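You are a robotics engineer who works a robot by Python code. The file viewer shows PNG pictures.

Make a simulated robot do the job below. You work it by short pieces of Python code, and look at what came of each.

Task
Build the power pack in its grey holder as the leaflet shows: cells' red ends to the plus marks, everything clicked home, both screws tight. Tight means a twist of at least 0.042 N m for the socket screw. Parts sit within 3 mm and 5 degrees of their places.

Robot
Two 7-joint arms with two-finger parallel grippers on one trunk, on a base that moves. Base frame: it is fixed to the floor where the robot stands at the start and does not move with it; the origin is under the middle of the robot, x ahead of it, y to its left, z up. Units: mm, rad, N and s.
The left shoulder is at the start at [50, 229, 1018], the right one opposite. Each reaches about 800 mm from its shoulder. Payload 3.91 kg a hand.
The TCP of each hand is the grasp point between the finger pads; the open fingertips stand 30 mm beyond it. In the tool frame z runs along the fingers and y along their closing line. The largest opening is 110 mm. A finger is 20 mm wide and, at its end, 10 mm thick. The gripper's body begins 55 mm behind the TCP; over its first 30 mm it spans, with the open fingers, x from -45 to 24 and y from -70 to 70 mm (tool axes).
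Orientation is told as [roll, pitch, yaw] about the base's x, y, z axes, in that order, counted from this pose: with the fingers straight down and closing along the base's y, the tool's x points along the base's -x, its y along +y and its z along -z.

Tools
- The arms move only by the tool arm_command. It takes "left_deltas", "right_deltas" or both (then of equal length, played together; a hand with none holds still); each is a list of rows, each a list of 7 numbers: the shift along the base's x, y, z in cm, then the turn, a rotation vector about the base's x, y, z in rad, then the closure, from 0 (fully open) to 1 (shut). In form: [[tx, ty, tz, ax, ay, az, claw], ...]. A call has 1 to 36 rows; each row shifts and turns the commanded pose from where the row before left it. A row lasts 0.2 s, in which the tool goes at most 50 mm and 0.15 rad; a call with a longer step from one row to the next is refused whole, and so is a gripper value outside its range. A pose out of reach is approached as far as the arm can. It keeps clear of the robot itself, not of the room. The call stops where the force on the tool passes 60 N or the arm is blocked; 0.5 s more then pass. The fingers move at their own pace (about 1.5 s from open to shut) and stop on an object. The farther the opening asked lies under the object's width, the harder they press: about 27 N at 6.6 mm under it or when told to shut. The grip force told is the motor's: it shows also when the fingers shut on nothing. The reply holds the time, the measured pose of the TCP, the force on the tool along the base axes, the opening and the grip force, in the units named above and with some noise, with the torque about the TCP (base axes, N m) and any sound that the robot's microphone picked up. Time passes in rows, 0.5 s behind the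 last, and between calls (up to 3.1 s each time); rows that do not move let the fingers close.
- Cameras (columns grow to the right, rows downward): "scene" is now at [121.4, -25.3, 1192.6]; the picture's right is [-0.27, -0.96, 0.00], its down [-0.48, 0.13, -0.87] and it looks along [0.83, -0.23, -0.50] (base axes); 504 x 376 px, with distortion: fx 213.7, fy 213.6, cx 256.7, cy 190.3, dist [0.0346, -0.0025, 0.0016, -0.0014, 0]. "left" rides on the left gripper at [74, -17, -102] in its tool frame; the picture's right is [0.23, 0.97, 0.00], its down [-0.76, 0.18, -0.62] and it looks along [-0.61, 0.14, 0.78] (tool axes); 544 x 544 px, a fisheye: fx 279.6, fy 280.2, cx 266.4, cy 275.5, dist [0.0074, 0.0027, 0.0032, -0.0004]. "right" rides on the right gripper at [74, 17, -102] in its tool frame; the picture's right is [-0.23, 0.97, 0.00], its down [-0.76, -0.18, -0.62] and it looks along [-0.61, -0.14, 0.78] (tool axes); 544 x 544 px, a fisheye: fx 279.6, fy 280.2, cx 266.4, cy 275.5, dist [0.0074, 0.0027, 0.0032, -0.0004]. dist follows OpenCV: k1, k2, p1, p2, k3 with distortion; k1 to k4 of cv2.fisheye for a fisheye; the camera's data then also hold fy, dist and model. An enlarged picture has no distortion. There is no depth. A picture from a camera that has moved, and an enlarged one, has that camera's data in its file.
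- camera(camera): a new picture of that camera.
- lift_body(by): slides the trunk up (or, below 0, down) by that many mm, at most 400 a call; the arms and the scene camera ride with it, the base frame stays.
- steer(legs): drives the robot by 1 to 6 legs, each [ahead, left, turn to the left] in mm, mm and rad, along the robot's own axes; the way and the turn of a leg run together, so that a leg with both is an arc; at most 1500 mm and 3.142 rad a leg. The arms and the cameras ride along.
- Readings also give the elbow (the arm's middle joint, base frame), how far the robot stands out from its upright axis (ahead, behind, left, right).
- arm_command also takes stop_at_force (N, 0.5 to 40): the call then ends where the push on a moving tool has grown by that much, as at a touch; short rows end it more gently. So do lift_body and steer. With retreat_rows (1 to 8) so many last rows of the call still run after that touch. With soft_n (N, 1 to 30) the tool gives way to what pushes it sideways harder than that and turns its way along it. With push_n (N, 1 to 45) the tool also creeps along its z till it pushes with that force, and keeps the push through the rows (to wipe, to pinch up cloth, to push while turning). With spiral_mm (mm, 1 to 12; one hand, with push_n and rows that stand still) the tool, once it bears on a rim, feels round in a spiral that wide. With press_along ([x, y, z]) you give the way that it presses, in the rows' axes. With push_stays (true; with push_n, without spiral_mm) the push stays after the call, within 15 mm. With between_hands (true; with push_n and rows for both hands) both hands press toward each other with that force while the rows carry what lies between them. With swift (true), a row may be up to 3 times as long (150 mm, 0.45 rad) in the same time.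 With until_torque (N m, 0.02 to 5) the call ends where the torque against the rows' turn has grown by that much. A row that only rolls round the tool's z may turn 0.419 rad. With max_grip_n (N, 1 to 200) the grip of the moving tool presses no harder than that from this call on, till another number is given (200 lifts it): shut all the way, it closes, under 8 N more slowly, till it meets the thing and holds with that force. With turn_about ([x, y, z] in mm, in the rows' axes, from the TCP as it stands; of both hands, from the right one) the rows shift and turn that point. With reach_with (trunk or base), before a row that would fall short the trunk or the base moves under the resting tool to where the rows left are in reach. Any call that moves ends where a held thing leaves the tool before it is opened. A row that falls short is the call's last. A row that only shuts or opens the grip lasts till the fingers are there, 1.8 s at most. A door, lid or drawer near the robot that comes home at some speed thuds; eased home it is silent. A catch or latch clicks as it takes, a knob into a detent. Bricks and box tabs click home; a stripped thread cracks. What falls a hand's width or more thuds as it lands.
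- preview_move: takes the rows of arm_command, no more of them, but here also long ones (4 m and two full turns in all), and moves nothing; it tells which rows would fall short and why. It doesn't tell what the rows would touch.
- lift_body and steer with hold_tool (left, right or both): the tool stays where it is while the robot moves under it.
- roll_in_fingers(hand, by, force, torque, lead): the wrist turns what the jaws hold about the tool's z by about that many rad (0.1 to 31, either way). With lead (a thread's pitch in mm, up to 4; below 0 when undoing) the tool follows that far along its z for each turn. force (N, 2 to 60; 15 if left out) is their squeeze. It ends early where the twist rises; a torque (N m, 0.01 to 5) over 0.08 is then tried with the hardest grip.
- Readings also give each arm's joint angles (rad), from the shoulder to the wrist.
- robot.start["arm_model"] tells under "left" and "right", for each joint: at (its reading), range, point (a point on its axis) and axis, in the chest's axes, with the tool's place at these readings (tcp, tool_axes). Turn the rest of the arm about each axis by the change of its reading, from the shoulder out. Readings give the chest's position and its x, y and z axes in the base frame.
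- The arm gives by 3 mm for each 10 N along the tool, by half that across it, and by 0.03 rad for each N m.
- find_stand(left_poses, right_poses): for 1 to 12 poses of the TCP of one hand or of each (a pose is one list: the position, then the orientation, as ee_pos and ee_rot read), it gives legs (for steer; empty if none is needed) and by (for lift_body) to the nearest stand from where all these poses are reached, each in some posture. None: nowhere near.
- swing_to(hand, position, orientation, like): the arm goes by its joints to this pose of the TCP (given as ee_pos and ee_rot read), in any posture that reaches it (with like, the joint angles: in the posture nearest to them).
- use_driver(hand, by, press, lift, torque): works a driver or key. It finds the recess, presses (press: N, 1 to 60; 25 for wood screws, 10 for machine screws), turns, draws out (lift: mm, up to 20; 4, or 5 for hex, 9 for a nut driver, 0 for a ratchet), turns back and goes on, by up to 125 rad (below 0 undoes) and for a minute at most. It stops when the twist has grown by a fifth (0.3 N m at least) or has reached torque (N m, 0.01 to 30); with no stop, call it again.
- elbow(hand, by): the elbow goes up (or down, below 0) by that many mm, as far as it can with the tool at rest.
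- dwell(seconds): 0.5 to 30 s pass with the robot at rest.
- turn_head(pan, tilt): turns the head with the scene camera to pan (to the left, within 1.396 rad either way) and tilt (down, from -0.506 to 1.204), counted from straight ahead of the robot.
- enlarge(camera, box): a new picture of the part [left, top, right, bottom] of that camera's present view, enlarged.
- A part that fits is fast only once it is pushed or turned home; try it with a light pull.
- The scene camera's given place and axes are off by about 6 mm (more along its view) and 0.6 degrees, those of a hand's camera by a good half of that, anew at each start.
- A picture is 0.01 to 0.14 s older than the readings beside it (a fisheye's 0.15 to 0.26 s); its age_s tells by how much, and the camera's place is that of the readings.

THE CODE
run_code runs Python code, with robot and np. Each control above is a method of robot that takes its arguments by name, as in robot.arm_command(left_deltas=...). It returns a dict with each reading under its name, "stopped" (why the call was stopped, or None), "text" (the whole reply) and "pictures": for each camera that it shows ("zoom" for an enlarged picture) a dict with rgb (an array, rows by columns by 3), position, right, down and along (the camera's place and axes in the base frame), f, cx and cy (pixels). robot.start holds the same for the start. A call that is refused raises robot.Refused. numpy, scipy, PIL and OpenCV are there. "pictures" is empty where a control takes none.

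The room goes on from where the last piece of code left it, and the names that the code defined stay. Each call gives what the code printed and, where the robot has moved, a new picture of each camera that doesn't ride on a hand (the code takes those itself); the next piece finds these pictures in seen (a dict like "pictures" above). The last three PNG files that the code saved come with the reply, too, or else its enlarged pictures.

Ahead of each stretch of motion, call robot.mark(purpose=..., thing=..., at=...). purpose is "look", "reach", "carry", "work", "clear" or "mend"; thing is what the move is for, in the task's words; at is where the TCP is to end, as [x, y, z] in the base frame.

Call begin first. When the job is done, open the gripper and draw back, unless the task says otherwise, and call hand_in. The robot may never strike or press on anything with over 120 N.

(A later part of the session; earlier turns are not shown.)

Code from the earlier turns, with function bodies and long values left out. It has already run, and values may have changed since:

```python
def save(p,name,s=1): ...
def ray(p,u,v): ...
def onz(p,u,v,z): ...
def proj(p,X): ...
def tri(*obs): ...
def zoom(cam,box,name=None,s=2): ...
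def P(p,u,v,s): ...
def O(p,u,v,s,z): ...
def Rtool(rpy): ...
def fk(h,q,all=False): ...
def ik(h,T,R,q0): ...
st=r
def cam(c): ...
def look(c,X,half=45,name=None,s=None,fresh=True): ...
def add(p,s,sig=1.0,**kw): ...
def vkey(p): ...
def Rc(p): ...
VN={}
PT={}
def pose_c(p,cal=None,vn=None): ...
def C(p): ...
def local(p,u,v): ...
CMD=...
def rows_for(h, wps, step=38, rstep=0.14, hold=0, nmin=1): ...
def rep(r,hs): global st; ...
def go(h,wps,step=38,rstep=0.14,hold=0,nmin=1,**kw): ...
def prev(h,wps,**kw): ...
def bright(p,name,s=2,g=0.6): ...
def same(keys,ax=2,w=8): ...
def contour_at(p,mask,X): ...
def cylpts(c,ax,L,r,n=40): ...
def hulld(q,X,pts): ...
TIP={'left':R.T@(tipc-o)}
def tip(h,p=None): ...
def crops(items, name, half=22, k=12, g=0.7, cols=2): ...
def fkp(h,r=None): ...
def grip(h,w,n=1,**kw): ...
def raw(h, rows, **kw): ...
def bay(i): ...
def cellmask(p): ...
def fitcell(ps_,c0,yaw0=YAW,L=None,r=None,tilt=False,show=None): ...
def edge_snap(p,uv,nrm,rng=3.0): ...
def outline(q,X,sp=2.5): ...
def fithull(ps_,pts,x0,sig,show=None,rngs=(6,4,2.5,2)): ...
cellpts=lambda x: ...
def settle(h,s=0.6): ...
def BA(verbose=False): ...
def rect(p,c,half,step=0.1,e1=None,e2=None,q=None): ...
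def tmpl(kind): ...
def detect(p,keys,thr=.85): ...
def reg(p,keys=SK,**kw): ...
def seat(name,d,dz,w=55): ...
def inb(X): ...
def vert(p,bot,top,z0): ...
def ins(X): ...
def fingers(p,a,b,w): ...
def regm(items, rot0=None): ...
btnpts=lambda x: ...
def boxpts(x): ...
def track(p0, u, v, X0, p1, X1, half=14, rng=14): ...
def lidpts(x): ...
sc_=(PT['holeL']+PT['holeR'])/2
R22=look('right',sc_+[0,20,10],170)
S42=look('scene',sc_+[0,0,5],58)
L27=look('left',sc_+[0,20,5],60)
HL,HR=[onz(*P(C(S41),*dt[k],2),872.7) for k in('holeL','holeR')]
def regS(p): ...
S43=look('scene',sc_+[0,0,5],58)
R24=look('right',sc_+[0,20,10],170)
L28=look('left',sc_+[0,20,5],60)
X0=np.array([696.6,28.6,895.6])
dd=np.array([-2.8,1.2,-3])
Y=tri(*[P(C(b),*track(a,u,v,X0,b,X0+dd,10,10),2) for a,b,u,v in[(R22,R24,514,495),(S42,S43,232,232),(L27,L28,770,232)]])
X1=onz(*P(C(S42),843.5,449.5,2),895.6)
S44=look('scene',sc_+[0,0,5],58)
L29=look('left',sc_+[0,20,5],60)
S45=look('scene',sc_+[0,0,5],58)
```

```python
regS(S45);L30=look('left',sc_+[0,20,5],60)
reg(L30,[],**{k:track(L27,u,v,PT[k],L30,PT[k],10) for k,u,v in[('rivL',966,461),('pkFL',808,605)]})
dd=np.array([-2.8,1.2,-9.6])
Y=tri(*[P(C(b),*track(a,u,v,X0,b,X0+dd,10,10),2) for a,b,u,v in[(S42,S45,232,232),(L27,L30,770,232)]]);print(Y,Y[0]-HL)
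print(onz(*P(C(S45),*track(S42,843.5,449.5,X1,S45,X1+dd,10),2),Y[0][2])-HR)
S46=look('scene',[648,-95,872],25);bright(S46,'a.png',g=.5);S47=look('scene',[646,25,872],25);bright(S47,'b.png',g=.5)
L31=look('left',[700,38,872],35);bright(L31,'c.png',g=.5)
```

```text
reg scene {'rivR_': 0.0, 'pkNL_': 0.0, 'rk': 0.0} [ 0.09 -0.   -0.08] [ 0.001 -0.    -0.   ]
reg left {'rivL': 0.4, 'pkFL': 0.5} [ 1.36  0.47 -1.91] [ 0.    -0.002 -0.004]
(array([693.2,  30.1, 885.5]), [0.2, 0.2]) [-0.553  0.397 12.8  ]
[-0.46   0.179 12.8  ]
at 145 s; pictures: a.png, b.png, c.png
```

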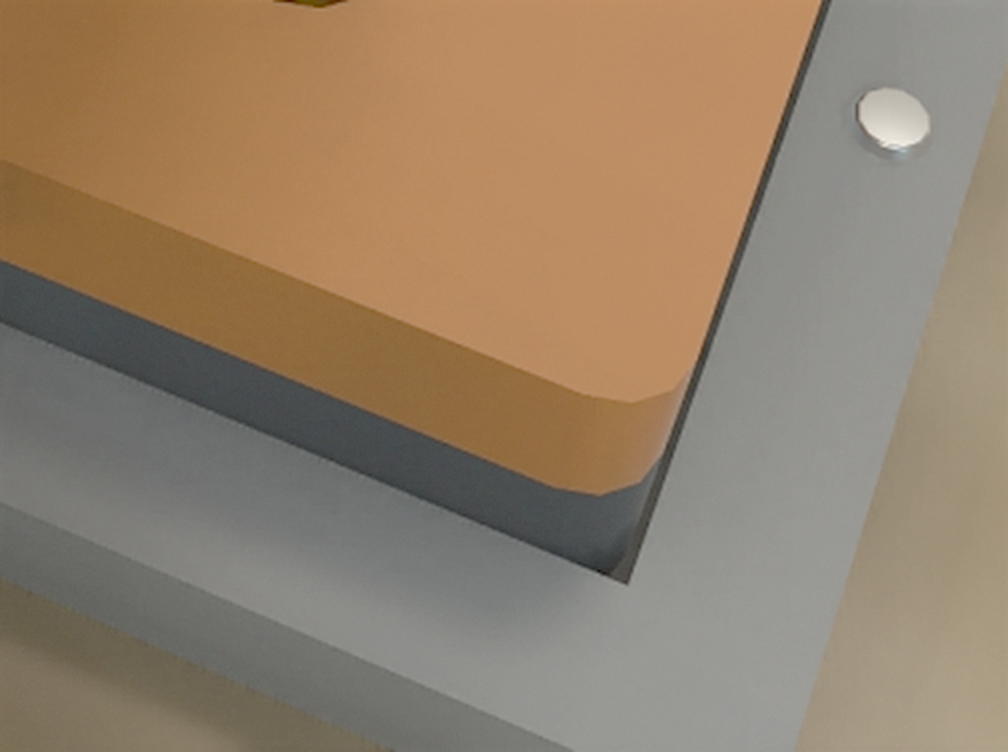

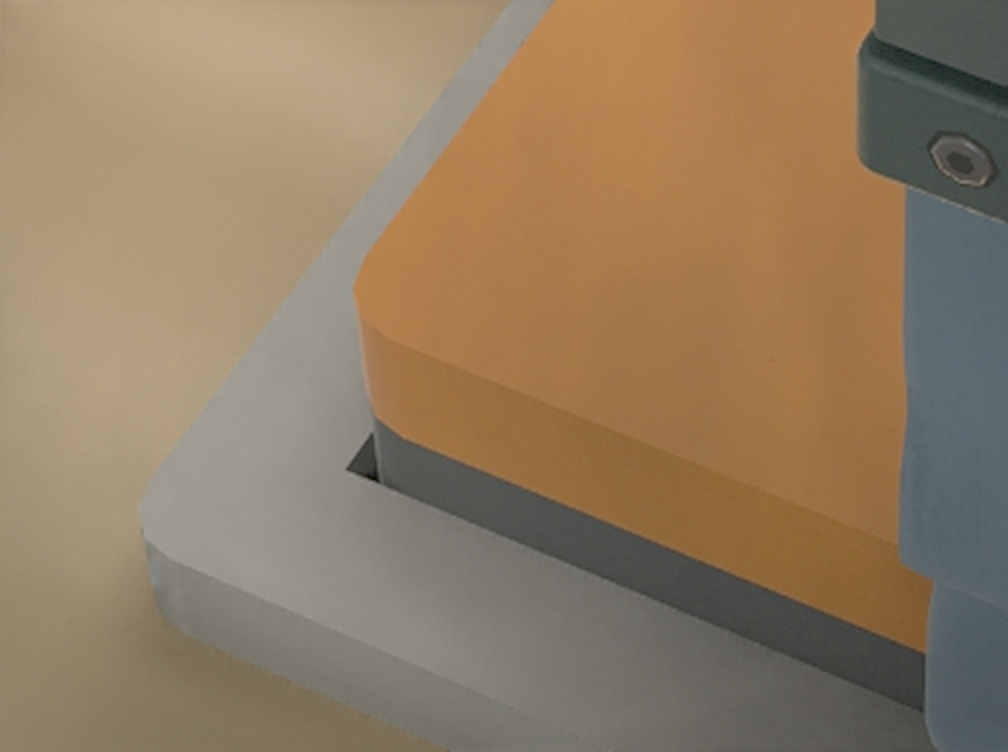

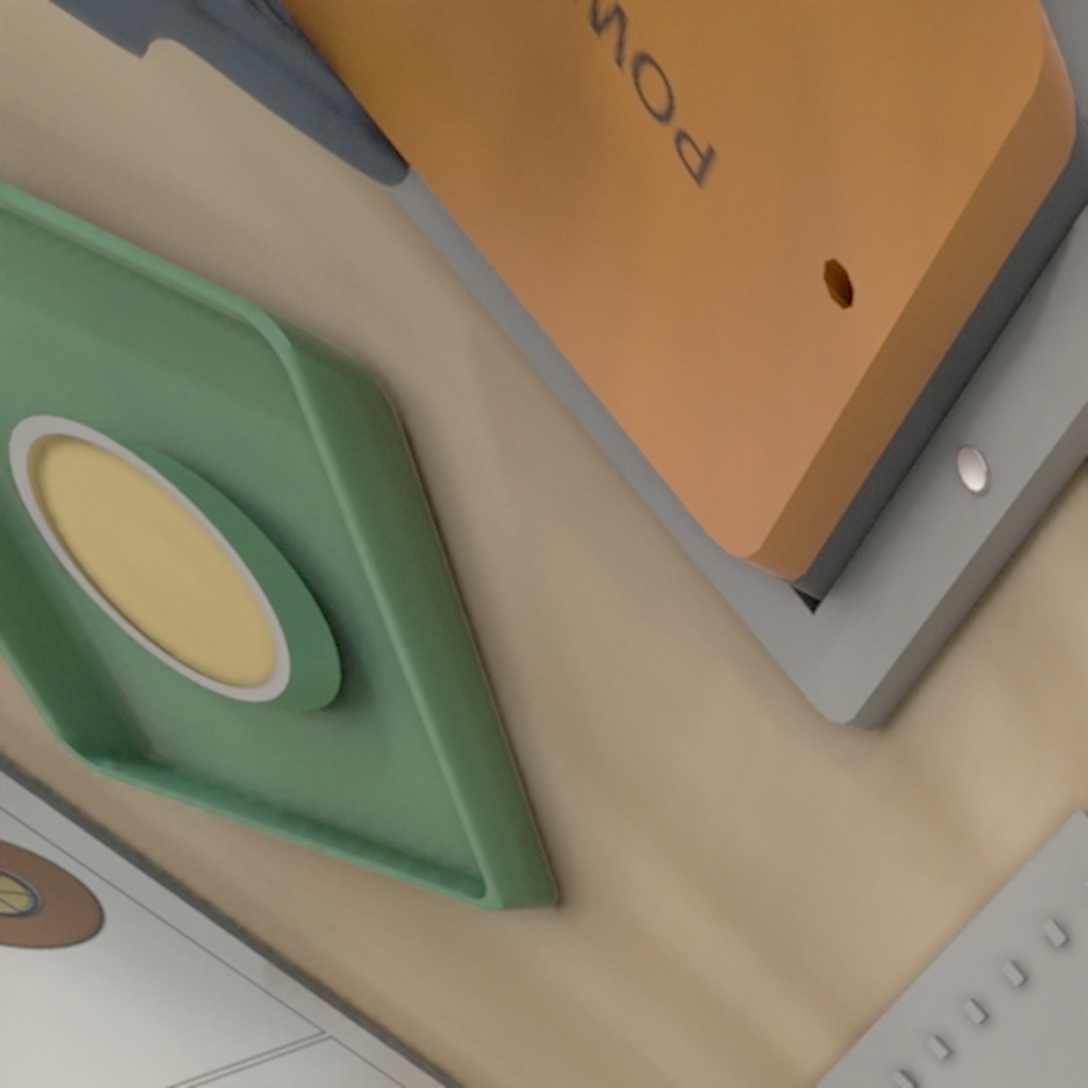

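```python
r=raw('right',[[0,0,-1.2,87]]*5+[[0,0,0,87]]*3)
if not r['stopped']:
    u=903.0+2.0-CMD['right']['p'][2]
    r=raw('right',[[0,0,u*.3,87],[0,0,u*.3,87],[0,0,u*.2,87],[0,0,u*.13,87],[0,0,u*.07,87]]+[[0,0,0,87]]*4)
S47=look('scene',[646,25,872],25);bright(S47,'b.png',g=.5);S46=look('scene',[648,-95,872],25);bright(S46,'a.png',g=.5)
```

```text
right cmd [693.4 -30.4 888.4] pos [695.7, -30.2, 899.0] fk [695.  -31.6 899.4] rot [0.003, 0.013, -1.542] F [-2.3, -1.8, 28.9] T [-0.04, -0.02, 0.03] w 97.8 g 26.5 q [2.035, -0.105, -1.784, 1.585, -1.098, 1.316, -0.021]
t 147.1 chest [353.9, -149.2, 1018.9] stopped: None | left_mean force: [-0.34, 0.12, -0.22] / right_mean force: [-1.82, -1.73, 28.22] / right joints allow a turn about the tool's z of: [3.491, -2.967]
right cmd [693.4 -30.4 905. ] pos [695.2, -31.2, 904.3] fk [695.7 -32.1 904.3] rot [0.0, 0.002, -1.543] F [0.2, -0.5, -3.3] T [0.01, -0.02, 0.01] w 97.0 g 27.2 q [2.044, -0.106, -1.777, 1.581, -1.093, 1.332, -0.023]
t 149.0 chest [354.9, -148.8, 1019.6] stopped: None | left_mean force: [0.06, -0.06, -0.03] / right_mean force: [0.04, -0.05, -2.87] / right joints allow a turn about the tool's z of: [3.491, -2.967]
at 149 s; pictures: scene, b.png, a.png
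```

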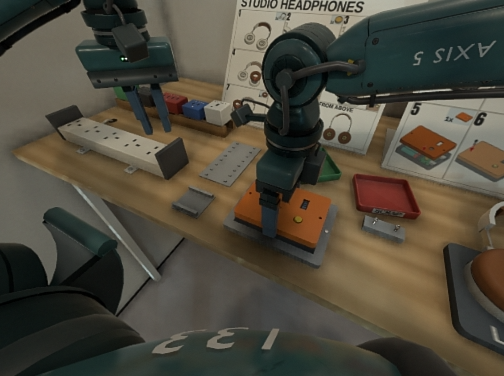

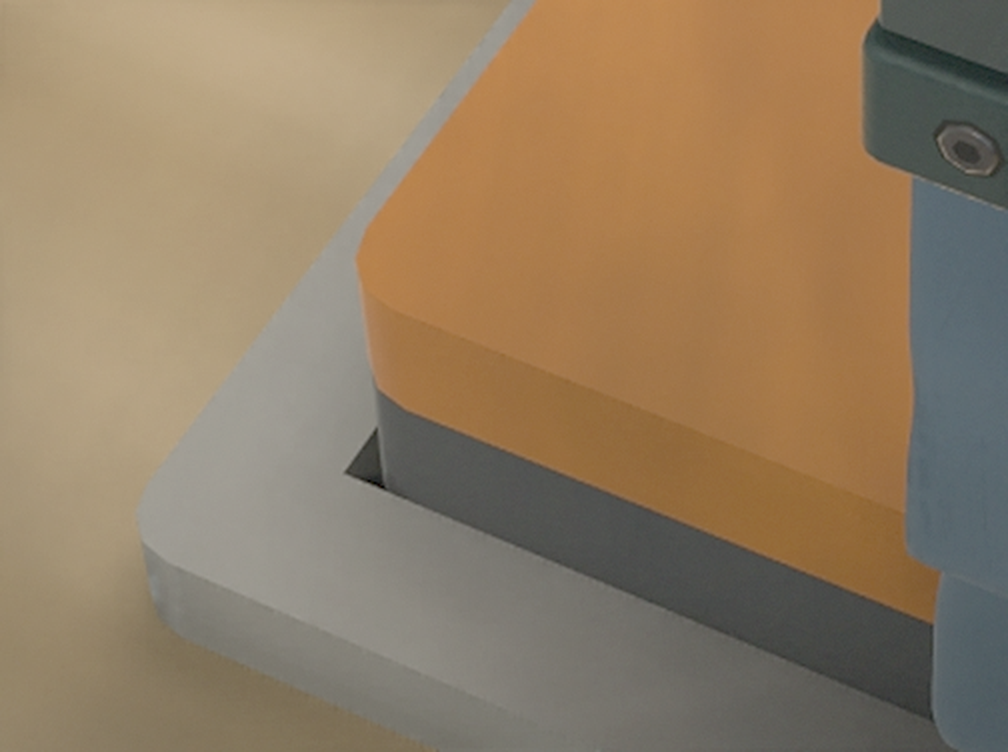

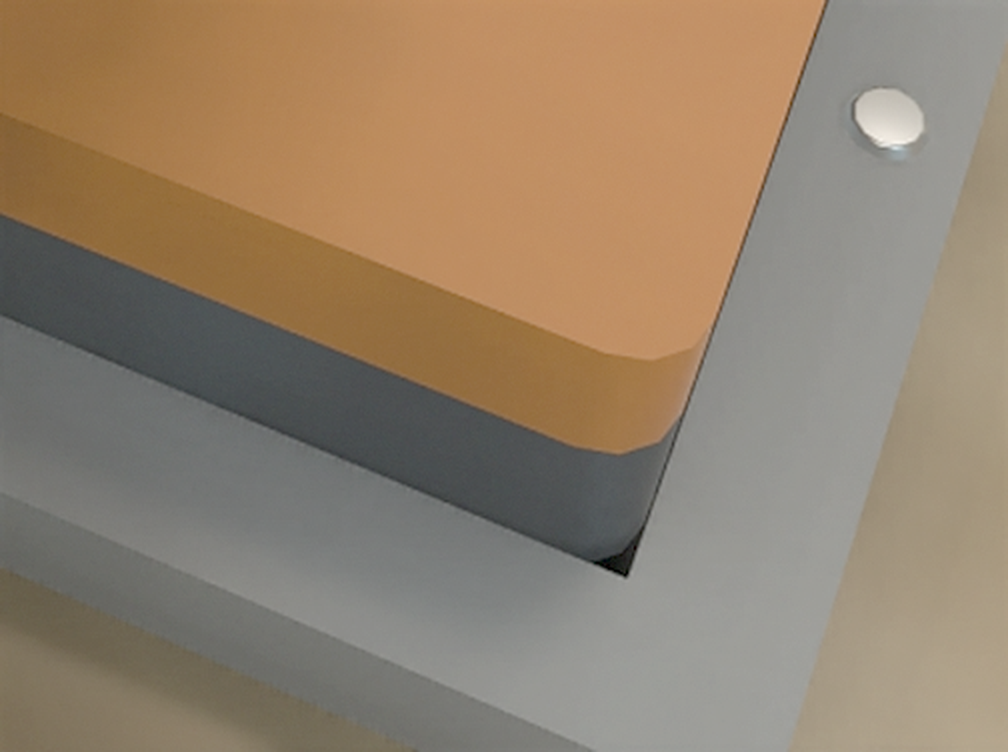

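```python
r=raw('right',[[0,0,-1.1,87]]*5+[[0,0,0,87]]*3,stop_at_force=12)
S47=look('scene',[646,25,872],25);bright(S47,'a.png',g=.5)
if not r['stopped'] and r['right_mean force'][2]>-1.5:
    raw('right',[[0,0,0,102],[0,0,2,102],[0,0,2.5,102],[0,0,0,102],[0,0,0,87],[0,0,0,87]])
    raw('right',[[0,0,1,87],[0,0,.9,87]]+[[0,0,0,87]]*5)
S48=look('scene',[646,25,872],25);bright(S48,'b.png',g=.5);S49=look('scene',sc_+[0,0,5],58);bright(S49,'c.png')
```

```text
right cmd [693.4 -30.4 899.5] pos [695.1, -31.4, 899.7] fk [694.6 -31.9 900.3] rot [0.005, 0.006, -1.543] F [0.8, -1.0, 2.4] T [0.01, -0.04, -0.02] w 97.0 g 26.8 q [2.039, -0.106, -1.782, 1.59, -1.101, 1.319, -0.014]
t 150.8 chest [354.8, -149.0, 1019.6] stopped: None | left_mean force: [-0.46, -0.3, 0.2] / right_mean force: [0.31, -1.5, 2.5] / right joints allow a turn about the tool's z of: [3.491, -2.967]
right cmd [693.4 -30.4 904. ] pos [695.6, -31.9, 904.7] fk [694.8 -32.  903.6] rot [-0.004, 0.002, -1.543] F [-0.5, 0.0, -0.6] T [-0.02, 0.01, -0.01] w 97.0 g 27.0 q [2.039, -0.105, -1.775, 1.581, -1.091, 1.333, -0.021]
t 152.8 chest [354.9, -148.8, 1019.6] stopped: None | left_mean force: [-0.01, -0.22, 0.13] / right_mean force: [0.33, 0.17, -0.1] / right joints allow a turn about the tool's z of: [3.491, -2.967]
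right cmd [693.4 -30.4 905.9] pos [695.4, -31.9, 905.6] fk [694.3 -32.2 905.2] rot [-0.004, 0.002, -1.543] F [-0.6, -0.3, 0.8] T [0.0, 0.02, 0.03] w 97.0 g 26.5 q [2.042, -0.105, -1.773, 1.58, -1.087, 1.337, -0.023]
t 154.3 chest [354.9, -148.8, 1019.6] stopped: None | left_mean force: [-0.28, -0.01, 0.06] / right_mean force: [0.0, -0.07, -0.1] / right joints allow a turn about the tool's z of: [3.491, -2.967]
at 154 s; pictures: scene, a.png, b.png, c.png
```

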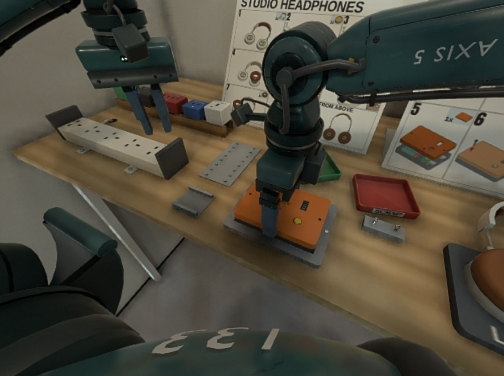

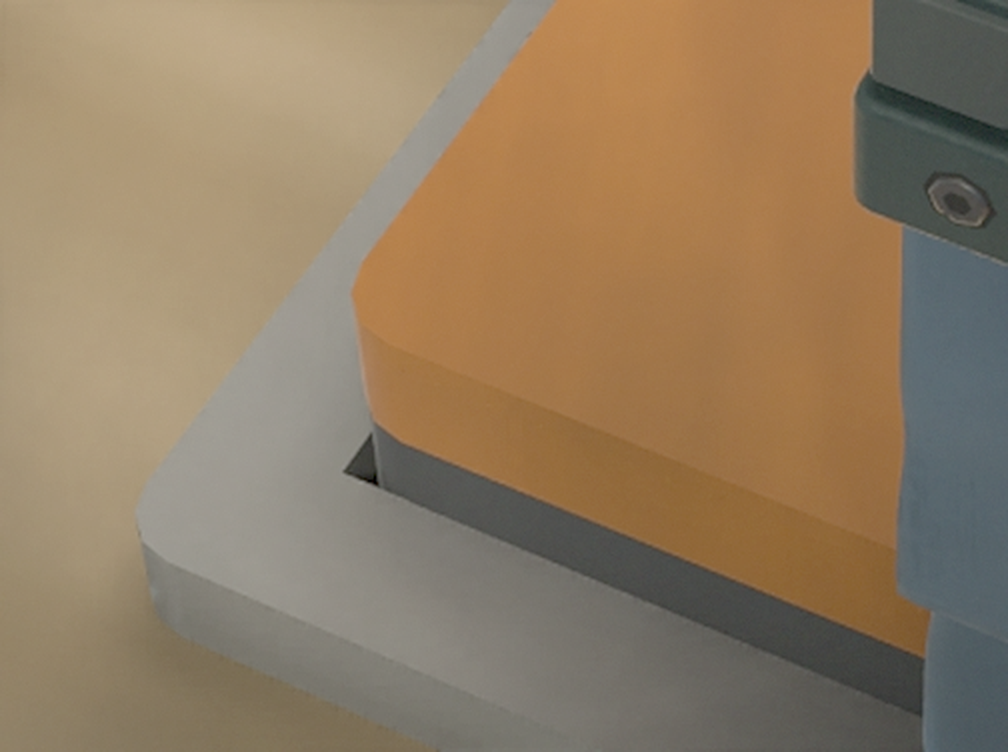

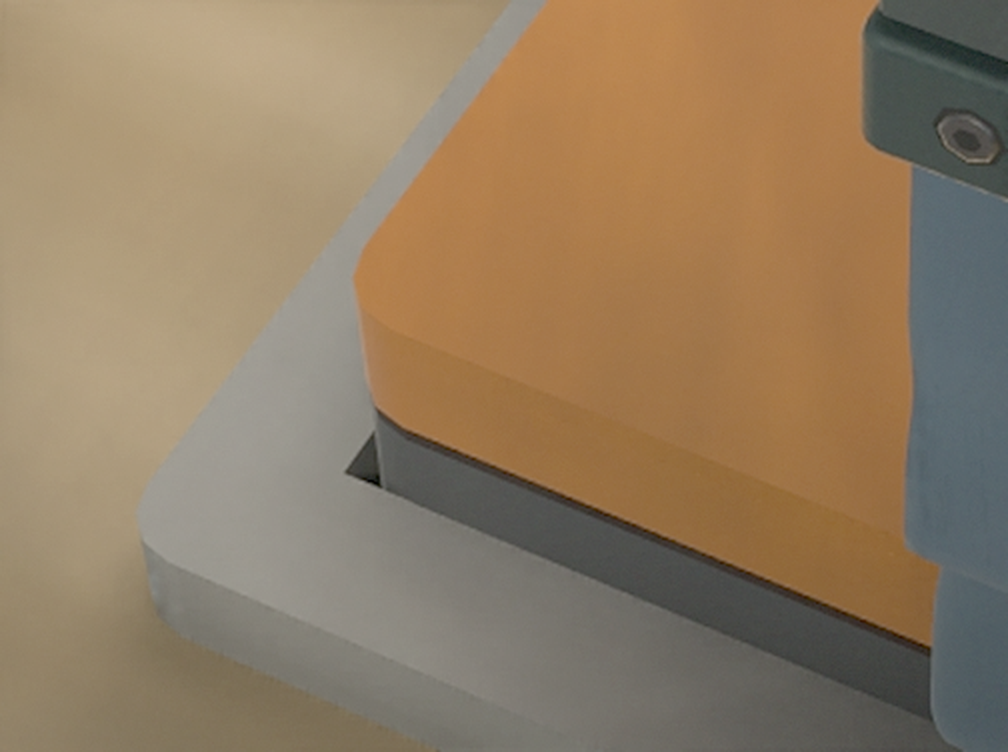

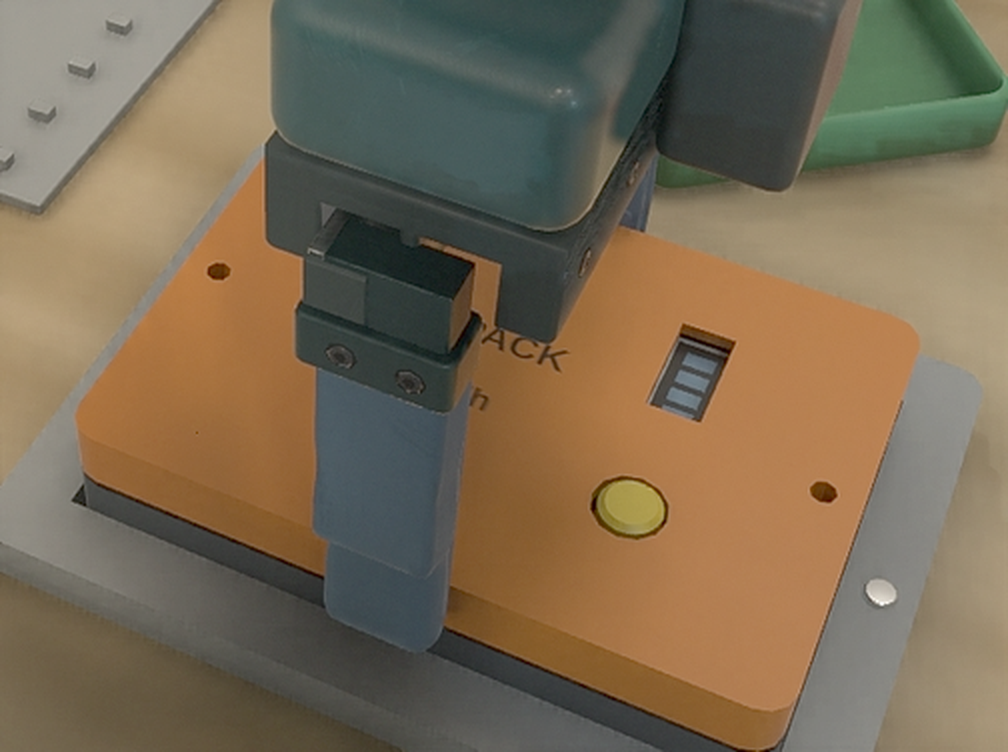

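```python
r=raw('right',[[0,0,-1.2,87]]*2+[[0,0,0,87],[0,0,0,102]])
c0=CMD['right']['p'].copy()
robot.mark(purpose='work',thing='lid',at=(c0+[0,0,9]).tolist())
go('right',[(c0+[0,0,13],None,102),(c0+[0,0,15],None,74)],step=6,hold=2)
assert st['right_grip_width']<80
r=raw('right',[[0,0,-2,74]]*3+[[0,0,-1.6,74]]*11+[[0,0,0,74]]*2)
S50=look('scene',[646,25,872],25);bright(S50,'b.png',g=.5);S51=look('scene',sc_+[0,0,5],58);bright(S51,'c.png')
```

```text
right cmd [693.4 -30.4 903.5] pos [694.8, -32.3, 903.1] fk [694.5 -32.3 903.2] rot [0.005, 0.007, -1.541] F [0.4, 0.0, -0.4] T [0.03, 0.01, -0.02] w 102.0 g 0.0 q [2.04, -0.103, -1.775, 1.588, -1.098, 1.328, -0.017]
t 155.4 chest [354.8, -148.9, 1019.6] stopped: None | left_mean force: [0.1, -0.09, -0.41] / right_mean force: [0.35, 0.02, 0.23] / right joints allow a turn about the tool's z of: [3.491, -2.967]
right cmd [693.4 -30.4 918.5] pos [694.9, -32.0, 917.5] fk [694.7 -32.5 917.9] rot [0.005, 0.007, -1.541] F [0.0, -0.6, 0.2] T [0.01, -0.01, -0.02] w 74.3 g 0.0 q [2.059, -0.096, -1.752, 1.576, -1.077, 1.356, -0.026]
t 156.7 chest [354.8, -148.8, 1019.6] stopped: None | left_mean force: [0.15, -0.26, 0.02] / right_mean force: [-0.15, -0.19, 0.2] / right joints allow a turn about the tool's z of: [3.491, -2.967]
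right cmd [693.4 -30.4 894.9] pos [695.9, -30.6, 912.8] fk [694.5 -31.3 912. ] rot [0.0, 0.01, -1.542] F [1.3, -3.0, 38.5] T [-0.26, 0.8, 0.18] w 74.2 g 0.0 q [2.044, -0.099, -1.758, 1.573, -1.087, 1.347, -0.026]
t 160.0 chest [353.1, -149.0, 1018.9] stopped: None | left_mean force: [-0.04, 0.16, 0.77] / right_mean force: [0.34, -4.13, 39.04] / right joints allow a turn about the tool's z of: [3.491, -2.967]
at 160 s; pictures: scene, b.png, c.png
```

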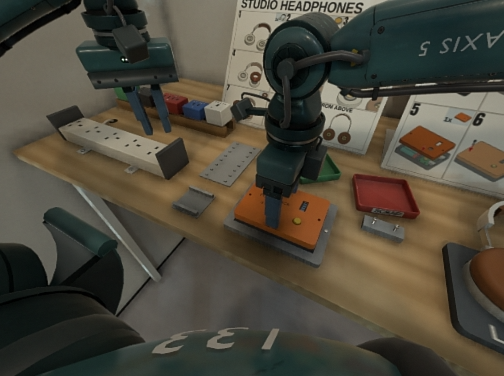

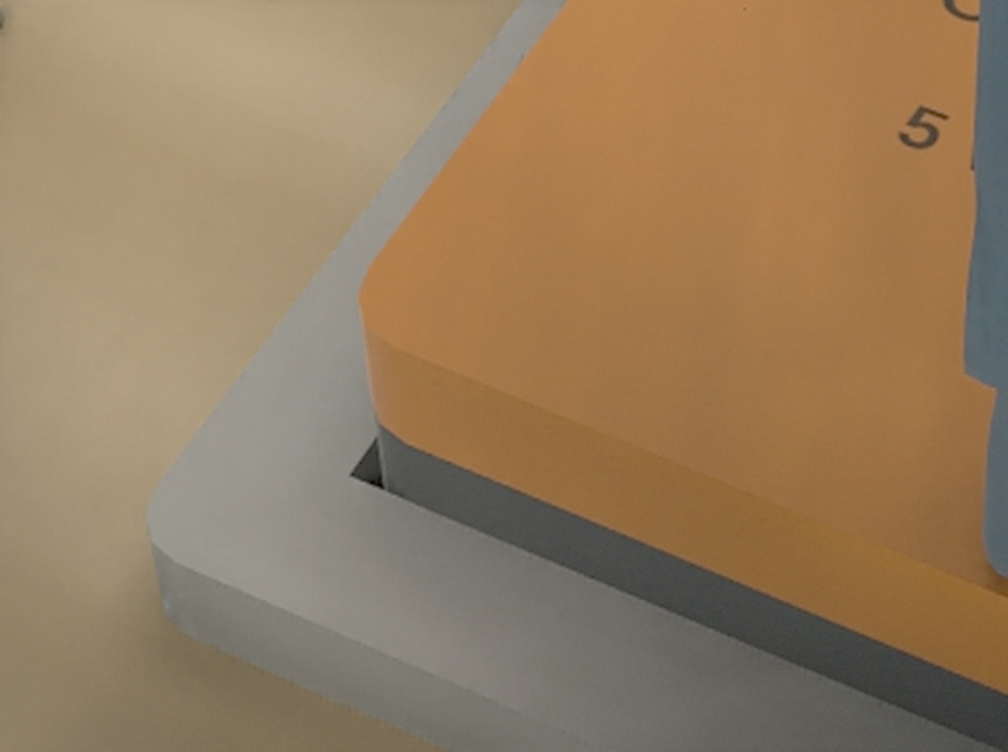

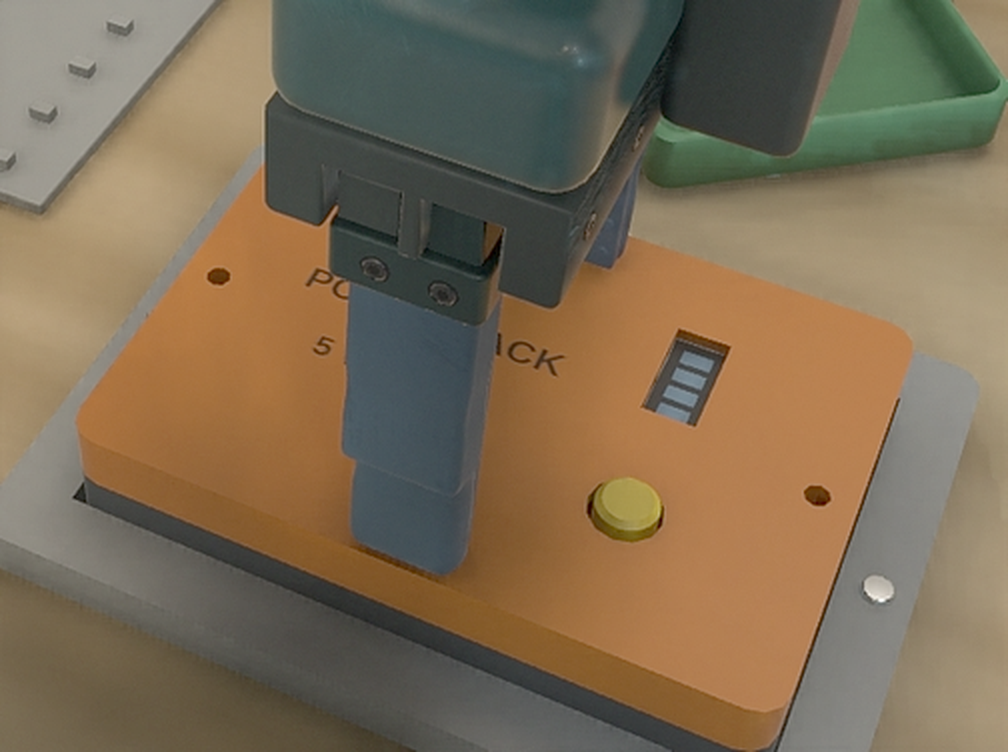

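```python
print(PT['sA'],PT['sB'],PT['bNL'])
c0=CMD['right']['p'].copy();g=PT['sB']+[0,0,-4.3]+np.array([0.5,1,28])
robot.mark(purpose='reach',thing='screw 1',at=g.tolist())
go('right',[([c0[0],c0[1],932],None,70),([715,-110,955],-2.3,40),(g+[0,8,36],-np.pi+.03,18),(g+[0,0,14],None,18)],step=22,hold=4)
R25=look('right',PT['sB']+[0,8,-2],60);bright(R25,'a.png');S52=look('scene',PT['sB']+[0,10,0],30);bright(S52,'b.png');print(tip('right',R25))
S53=look('scene',sc_+[0,0,5],58);bright(S53,'c.png')
```

```text
[ 749.56  -175.306  877.5  ] [ 750.296 -207.238  877.376] [ 737.311 -161.542  865.677]
right cmd [ 750.8 -206.2  915.1] pos [753.0, -206.5, 915.6] fk [ 752.5 -205.6  914.6] rot [-0.001, 0.002, -3.108] F [-0.1, 0.1, 0.2] T [0.02, 0.0, -0.02] w 18.6 g 0.0 q [2.272, 0.342, -2.108, 1.861, -0.972, 1.19, 1.18]
t 164.9 chest [355.1, -147.6, 1020.9] stopped: None | left_mean force: [0.15, 0.16, 0.13] / right_mean force: [0.08, -0.18, 0.0] / right joints allow a turn about the tool's z of: [2.269, -4.363]
[ 752.555 -205.967  888.248]
at 165 s; pictures: scene, a.png, b.png, c.png
```

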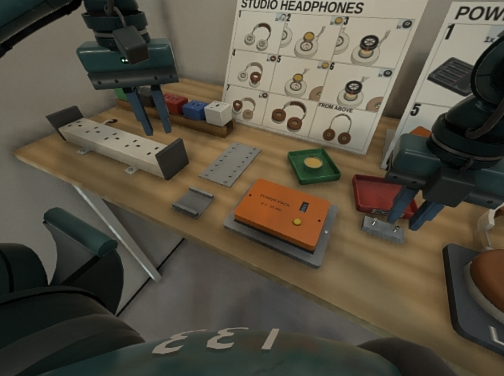

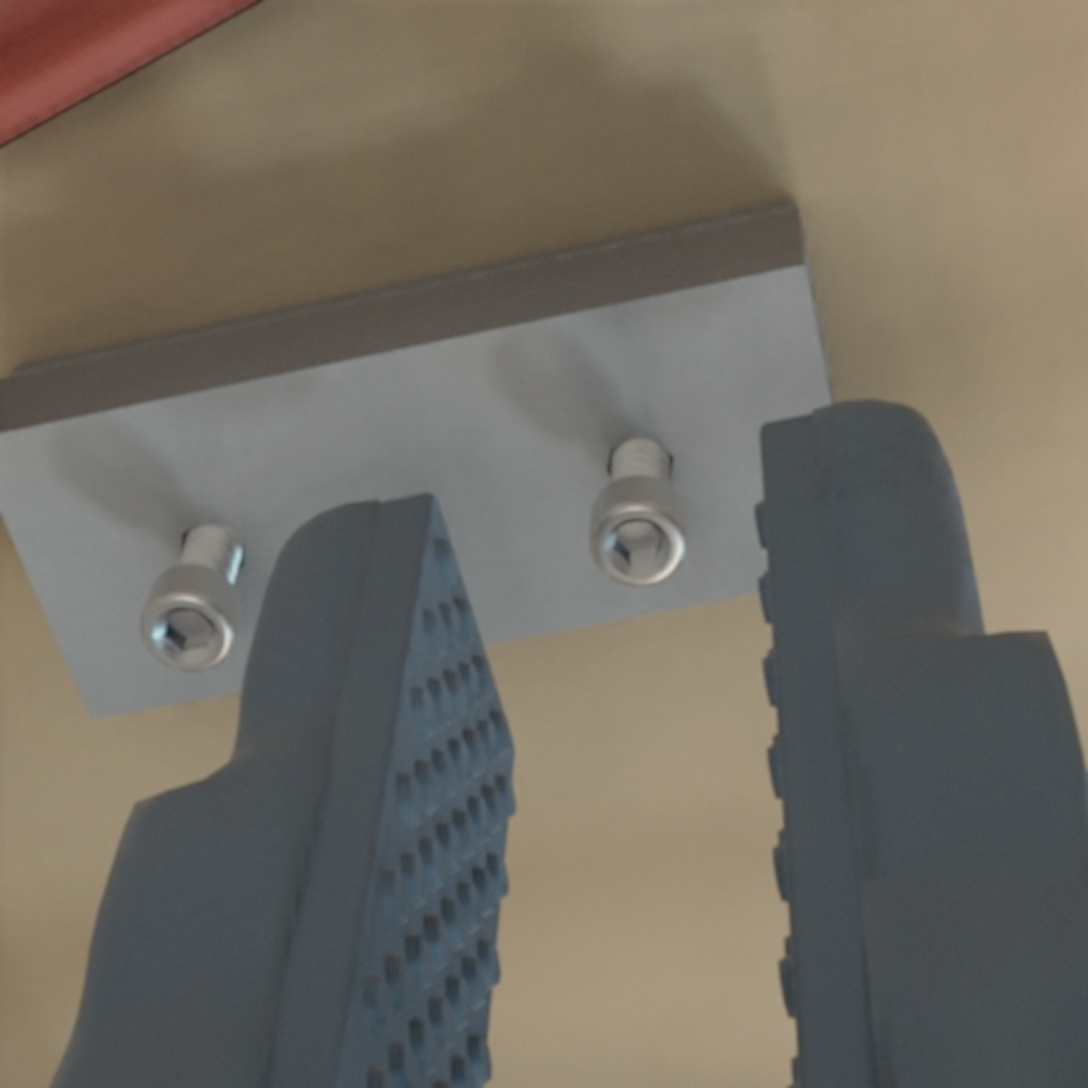

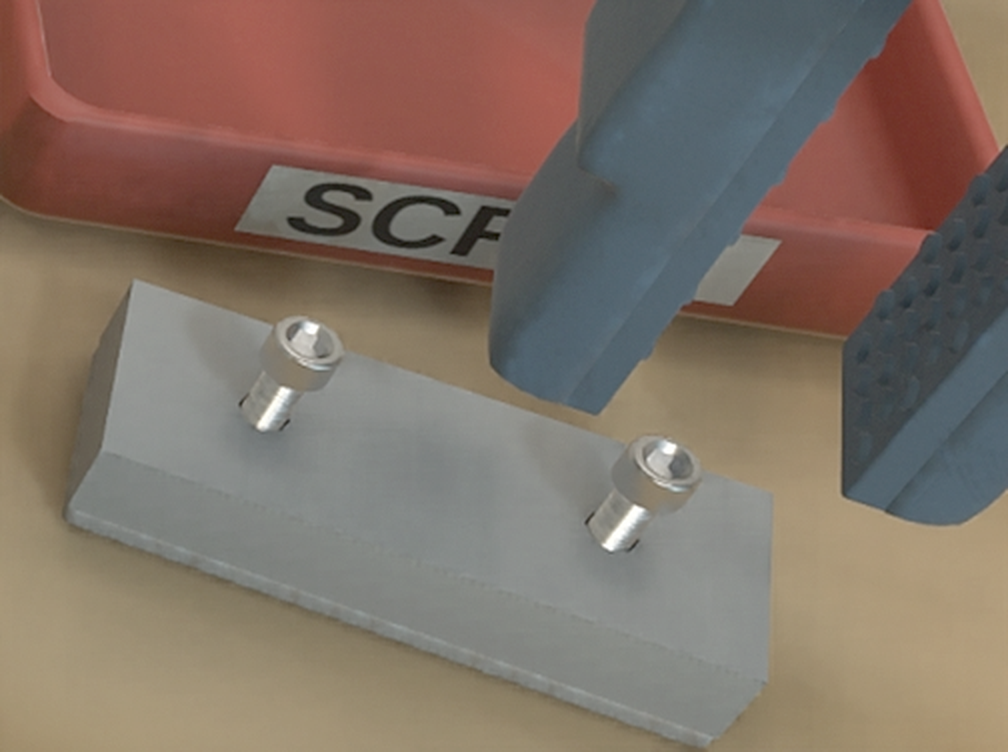

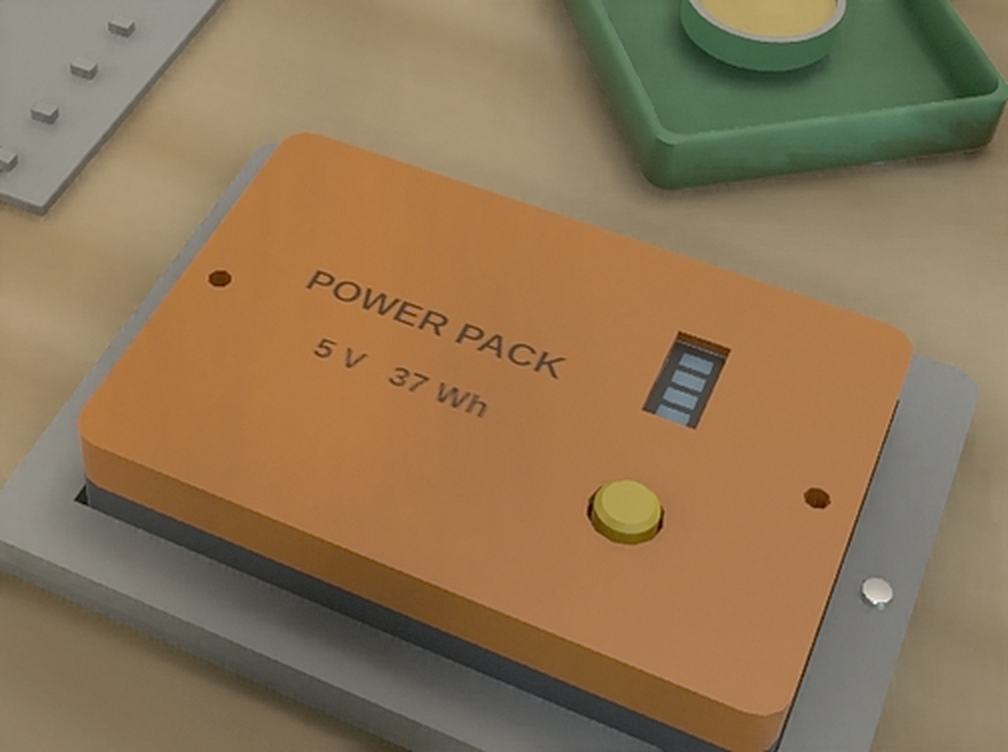

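```python
reg(R25,[],sA=(188,632),sB=(639,546),bFR=(806,263),bNL=(93,718));reg(S52,[],sA=(308,340),sB=(666,460),bFL=(134,280),bNL=(103,448),bFR=(774,496),bNR=(767,681))
a=tri(P(C(R25),514,752,2),P(C(S52),600,416,2));b=tri(P(C(R25),760,424,2),P(C(S52),843,340,2));s=tri(P(C(R25),639,546,2),P(C(S52),666,460,2));print(a,b,s)
z=(a[0][2]+b[0][2])/2;cs=np.array([a[0],b[0],O(C(R25),434,492,2,z),O(C(S52),841,496,2,z)]);print(cs,cs.mean(0),tip('right',R25))
o,R=pose_c(R25);tc=(cs.mean(0)*2+tip('right',R25))/3;TIP['right']=R.T@(tc-o)
d=s[0]-[0,0,4.2]-tc;print(d);assert np.linalg.norm(d[:2])<4 and abs(d[2]+14)<2.5
c0=CMD['right']['p'].copy()
go('right',[(c0+[d[0],d[1],-6],None,15),(c0+d,None,15)],step=5,hold=4)
R26=look('right',PT['sB']+[0,8,-2],60);bright(R26,'a.png');S54=look('scene',PT['sB']+[0,10,0],30);bright(S54,'b.png')
VN[vkey(R26)]=VN[vkey(R25)];print(tip('right',R26))
```

```text
reg right {'sA': 0.3, 'sB': 0.6, 'bFR': 0.4, 'bNL': 0.4} [-0.46 -1.87 -1.21] [ 0.002 -0.    -0.003]
reg scene {'sA': 0.9, 'sB': 0.4, 'bFL': 0.2, 'bNL': 0.5, 'bFR': 1.6, 'bNR': 0.6} [-1.76 -0.8   0.67] [ 0.004 -0.003  0.   ]
(array([ 742.4, -197.6,  888.1]), [0.22, 0.22]) (array([ 762.7, -217.3,  888.2]), [0.03, 0.03]) (array([ 750.3, -207.2,  877.5]), [0.0, 0.0])
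[[ 742.4 -197.6  888.1]
 [ 762.7 -217.3  888.2]
 [ 762.  -196.9  888.2]
 [ 742.8 -217.9  888.2]] [ 752.475 -207.425  888.175] [ 752.175 -207.266  887.061]
[ -2.075   0.172 -14.504]
right cmd [ 748.7 -206.1  900.6] pos [751.7, -206.0, 899.0] fk [ 751.  -206.4  899.5] rot [-0.003, 0.002, -3.117] F [0.5, -0.1, -0.6] T [0.02, 0.0, -0.02] w 14.9 g 0.0 q [2.253, 0.337, -2.128, 1.881, -1.0, 1.154, 1.21]
t 166.6 chest [355.1, -147.6, 1020.9] stopped: None | left_mean force: [0.13, -0.12, 0.09] / right_mean force: [0.33, -0.11, 0.06] / right joints allow a turn about the tool's z of: [2.269, -4.363]
[ 748.702 -207.314  870.391]
at 167 s; pictures: scene, a.png, b.png
```

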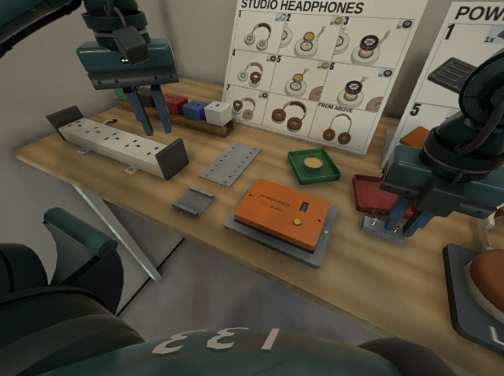

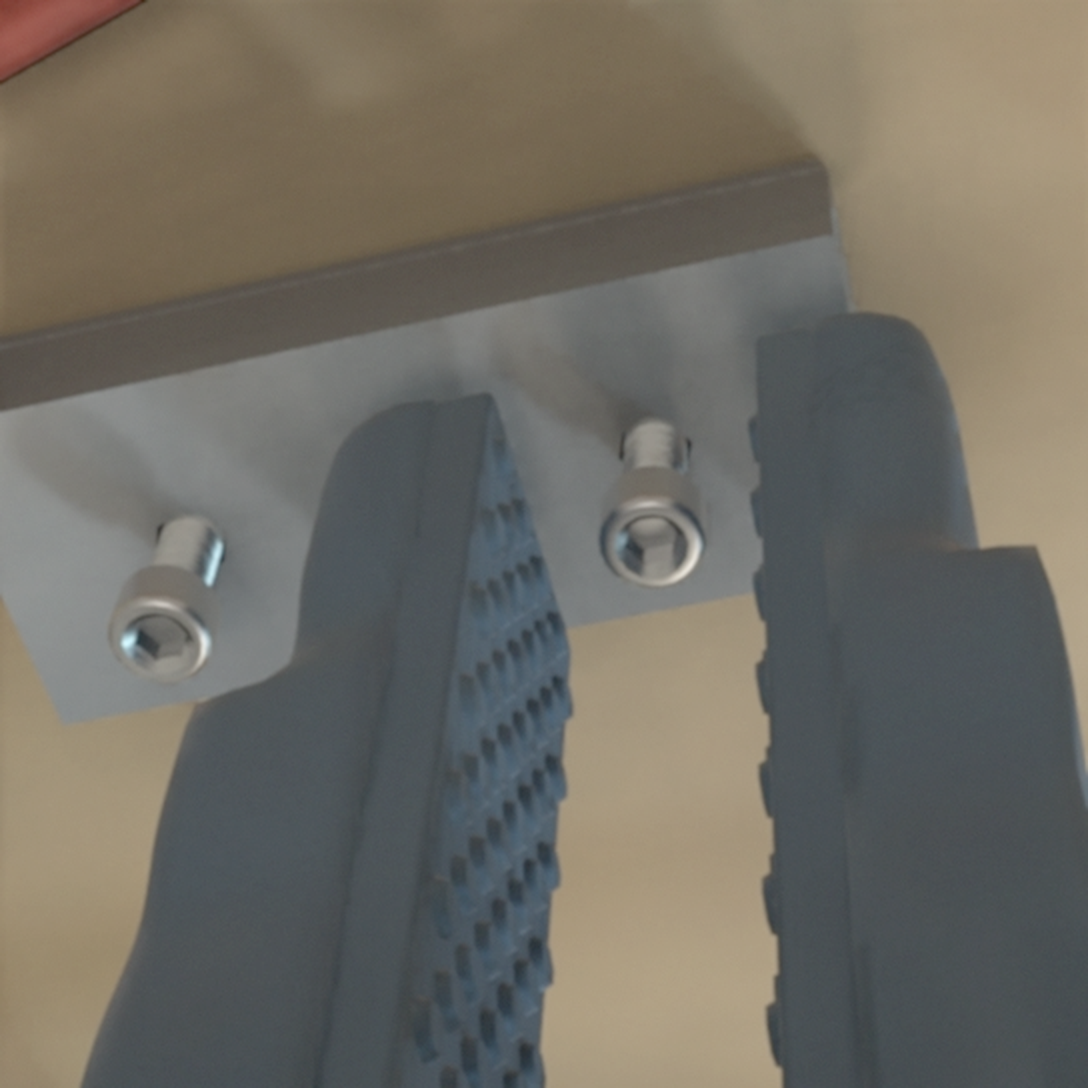

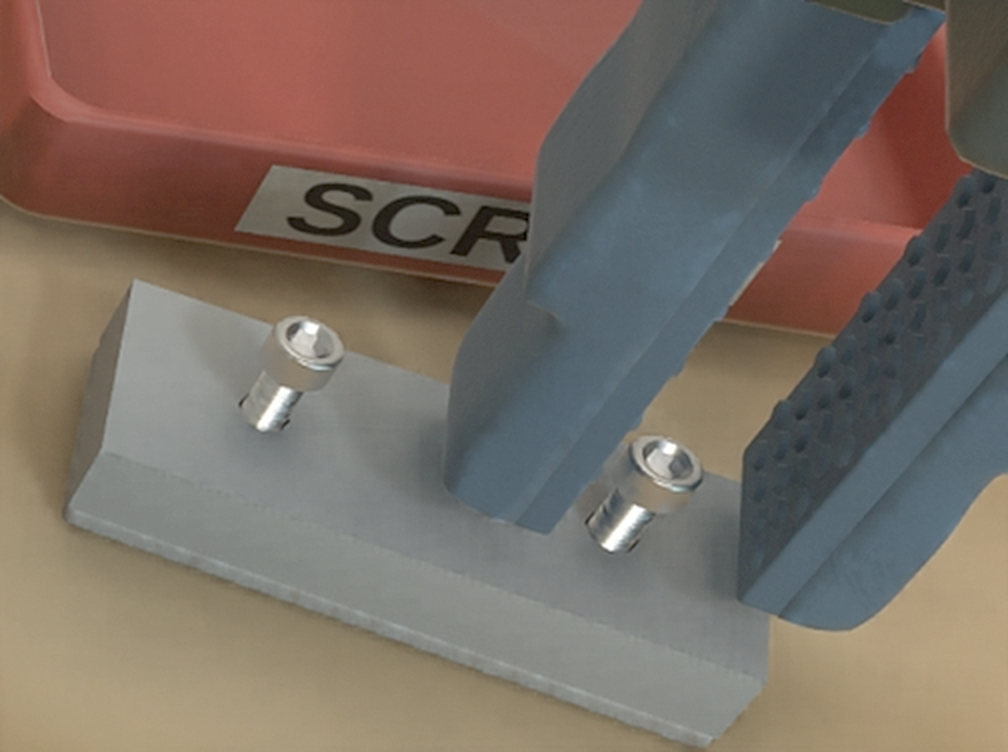

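```python
reg(R26,[],sA=(160,640),bFR=(835,234),bNL=(65,724));VN[vkey(S54)]=VN[vkey(S52)]
a=tri(P(C(R26),570,656,2),P(C(S54),549,535,2));b=tri(P(C(R26),755,340,2),P(C(S54),743,446,2));s=tri(P(C(R26),653,545,2),P(C(S54),668,461,2));tc=(a[0]+b[0])/2;print(a,b,s,tc,tip('right',R26))
e=s[0]-tc;print(e);assert np.linalg.norm(e[:2])<1.0 and 3.6<e[2]<6.5
grip('right',0,2);assert 4.5<st['right_grip_width']<8
regS(S53);LZ=885.6;hR=onz(*P(C(S53),817.5,497.5,2),LZ);hL=onz(*P(C(S53),220,278.5,2),LZ);print(hR,hL)
c0=CMD['right']['p'].copy();t=c0+(hR+[0,0,24+5]-s[0])
robot.mark(purpose='carry',thing='screw 1',at=(t-[0,0,18]).tolist())
go('right',[(c0+[0,0,8],None,None),(c0+[0,0,18],None,None),((c0+t)/2+[6,-12,30],None,None),(t+[0,0,8],None,None),(t,None,None)],step=14,hold=4)
R27=look('right',hR+[0,0,10],60);bright(R27,'a.png');S55=look('scene',hR+[0,5,8],25);bright(S55,'b.png');R28=look('right',hR+[0,20,0],130);bright(R28,'c.png')
```

```text
reg right {'sA': 0.6, 'bFR': 0.1, 'bNL': 0.6} [ 0.8  -1.95  0.9 ] [ 0.002 -0.002 -0.002]
(array([ 740.3, -199.5,  872.7]), [0.12, 0.12]) (array([ 760.2, -215.4,  872.9]), [0.05, 0.05]) (array([ 750.3, -207.3,  877.5]), [0.11, 0.11]) [ 750.25 -207.45  872.8 ] [ 750.178 -207.499  872.375]
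[0.05 0.15 4.7 ]
right cmd [ 748.7 -206.1  900.6] pos [751.7, -206.0, 899.1] fk [ 751.  -206.4  899.6] rot [-0.003, 0.002, -3.117] F [0.4, -0.3, 0.3] T [0.01, 0.02, -0.04] w 5.5 g 27.0 q [2.253, 0.337, -2.128, 1.881, -1.0, 1.154, 1.21]
t 167.6 chest [355.1, -147.6, 1021.0] stopped: None | left_mean force: [-0.01, -0.04, 0.16] / right_mean force: [0.07, -0.04, 0.31] / right joints allow a turn about the tool's z of: [2.269, -4.363]
reg scene {'rivR_': 0.1, 'pkNL_': 0.1, 'rk': 0.1} [ 0.21 -0.17 -0.27] [ 0.001 -0.     0.   ]
[696.667 -95.27  885.6  ] [693.422  29.72  885.6  ]
right cmd [695.1 -94.  937.7] pos [696.8, -95.1, 938.3] fk [696.6 -94.8 937. ] rot [-0.003, 0.002, -3.117] F [0.1, -0.1, 0.5] T [-0.02, 0.03, 0.01] w 5.5 g 27.0 q [2.321, 0.042, -1.96, 1.758, -0.834, 1.189, 1.384]
t 171.3 chest [355.1, -147.6, 1020.4] stopped: None | left_mean force: [0.06, 0.05, -0.13] / right_mean force: [-0.39, 0.12, 0.0] / right joints allow a turn about the tool's z of: [2.269, -4.538]
at 171 s; pictures: scene, a.png, b.png, c.png
```

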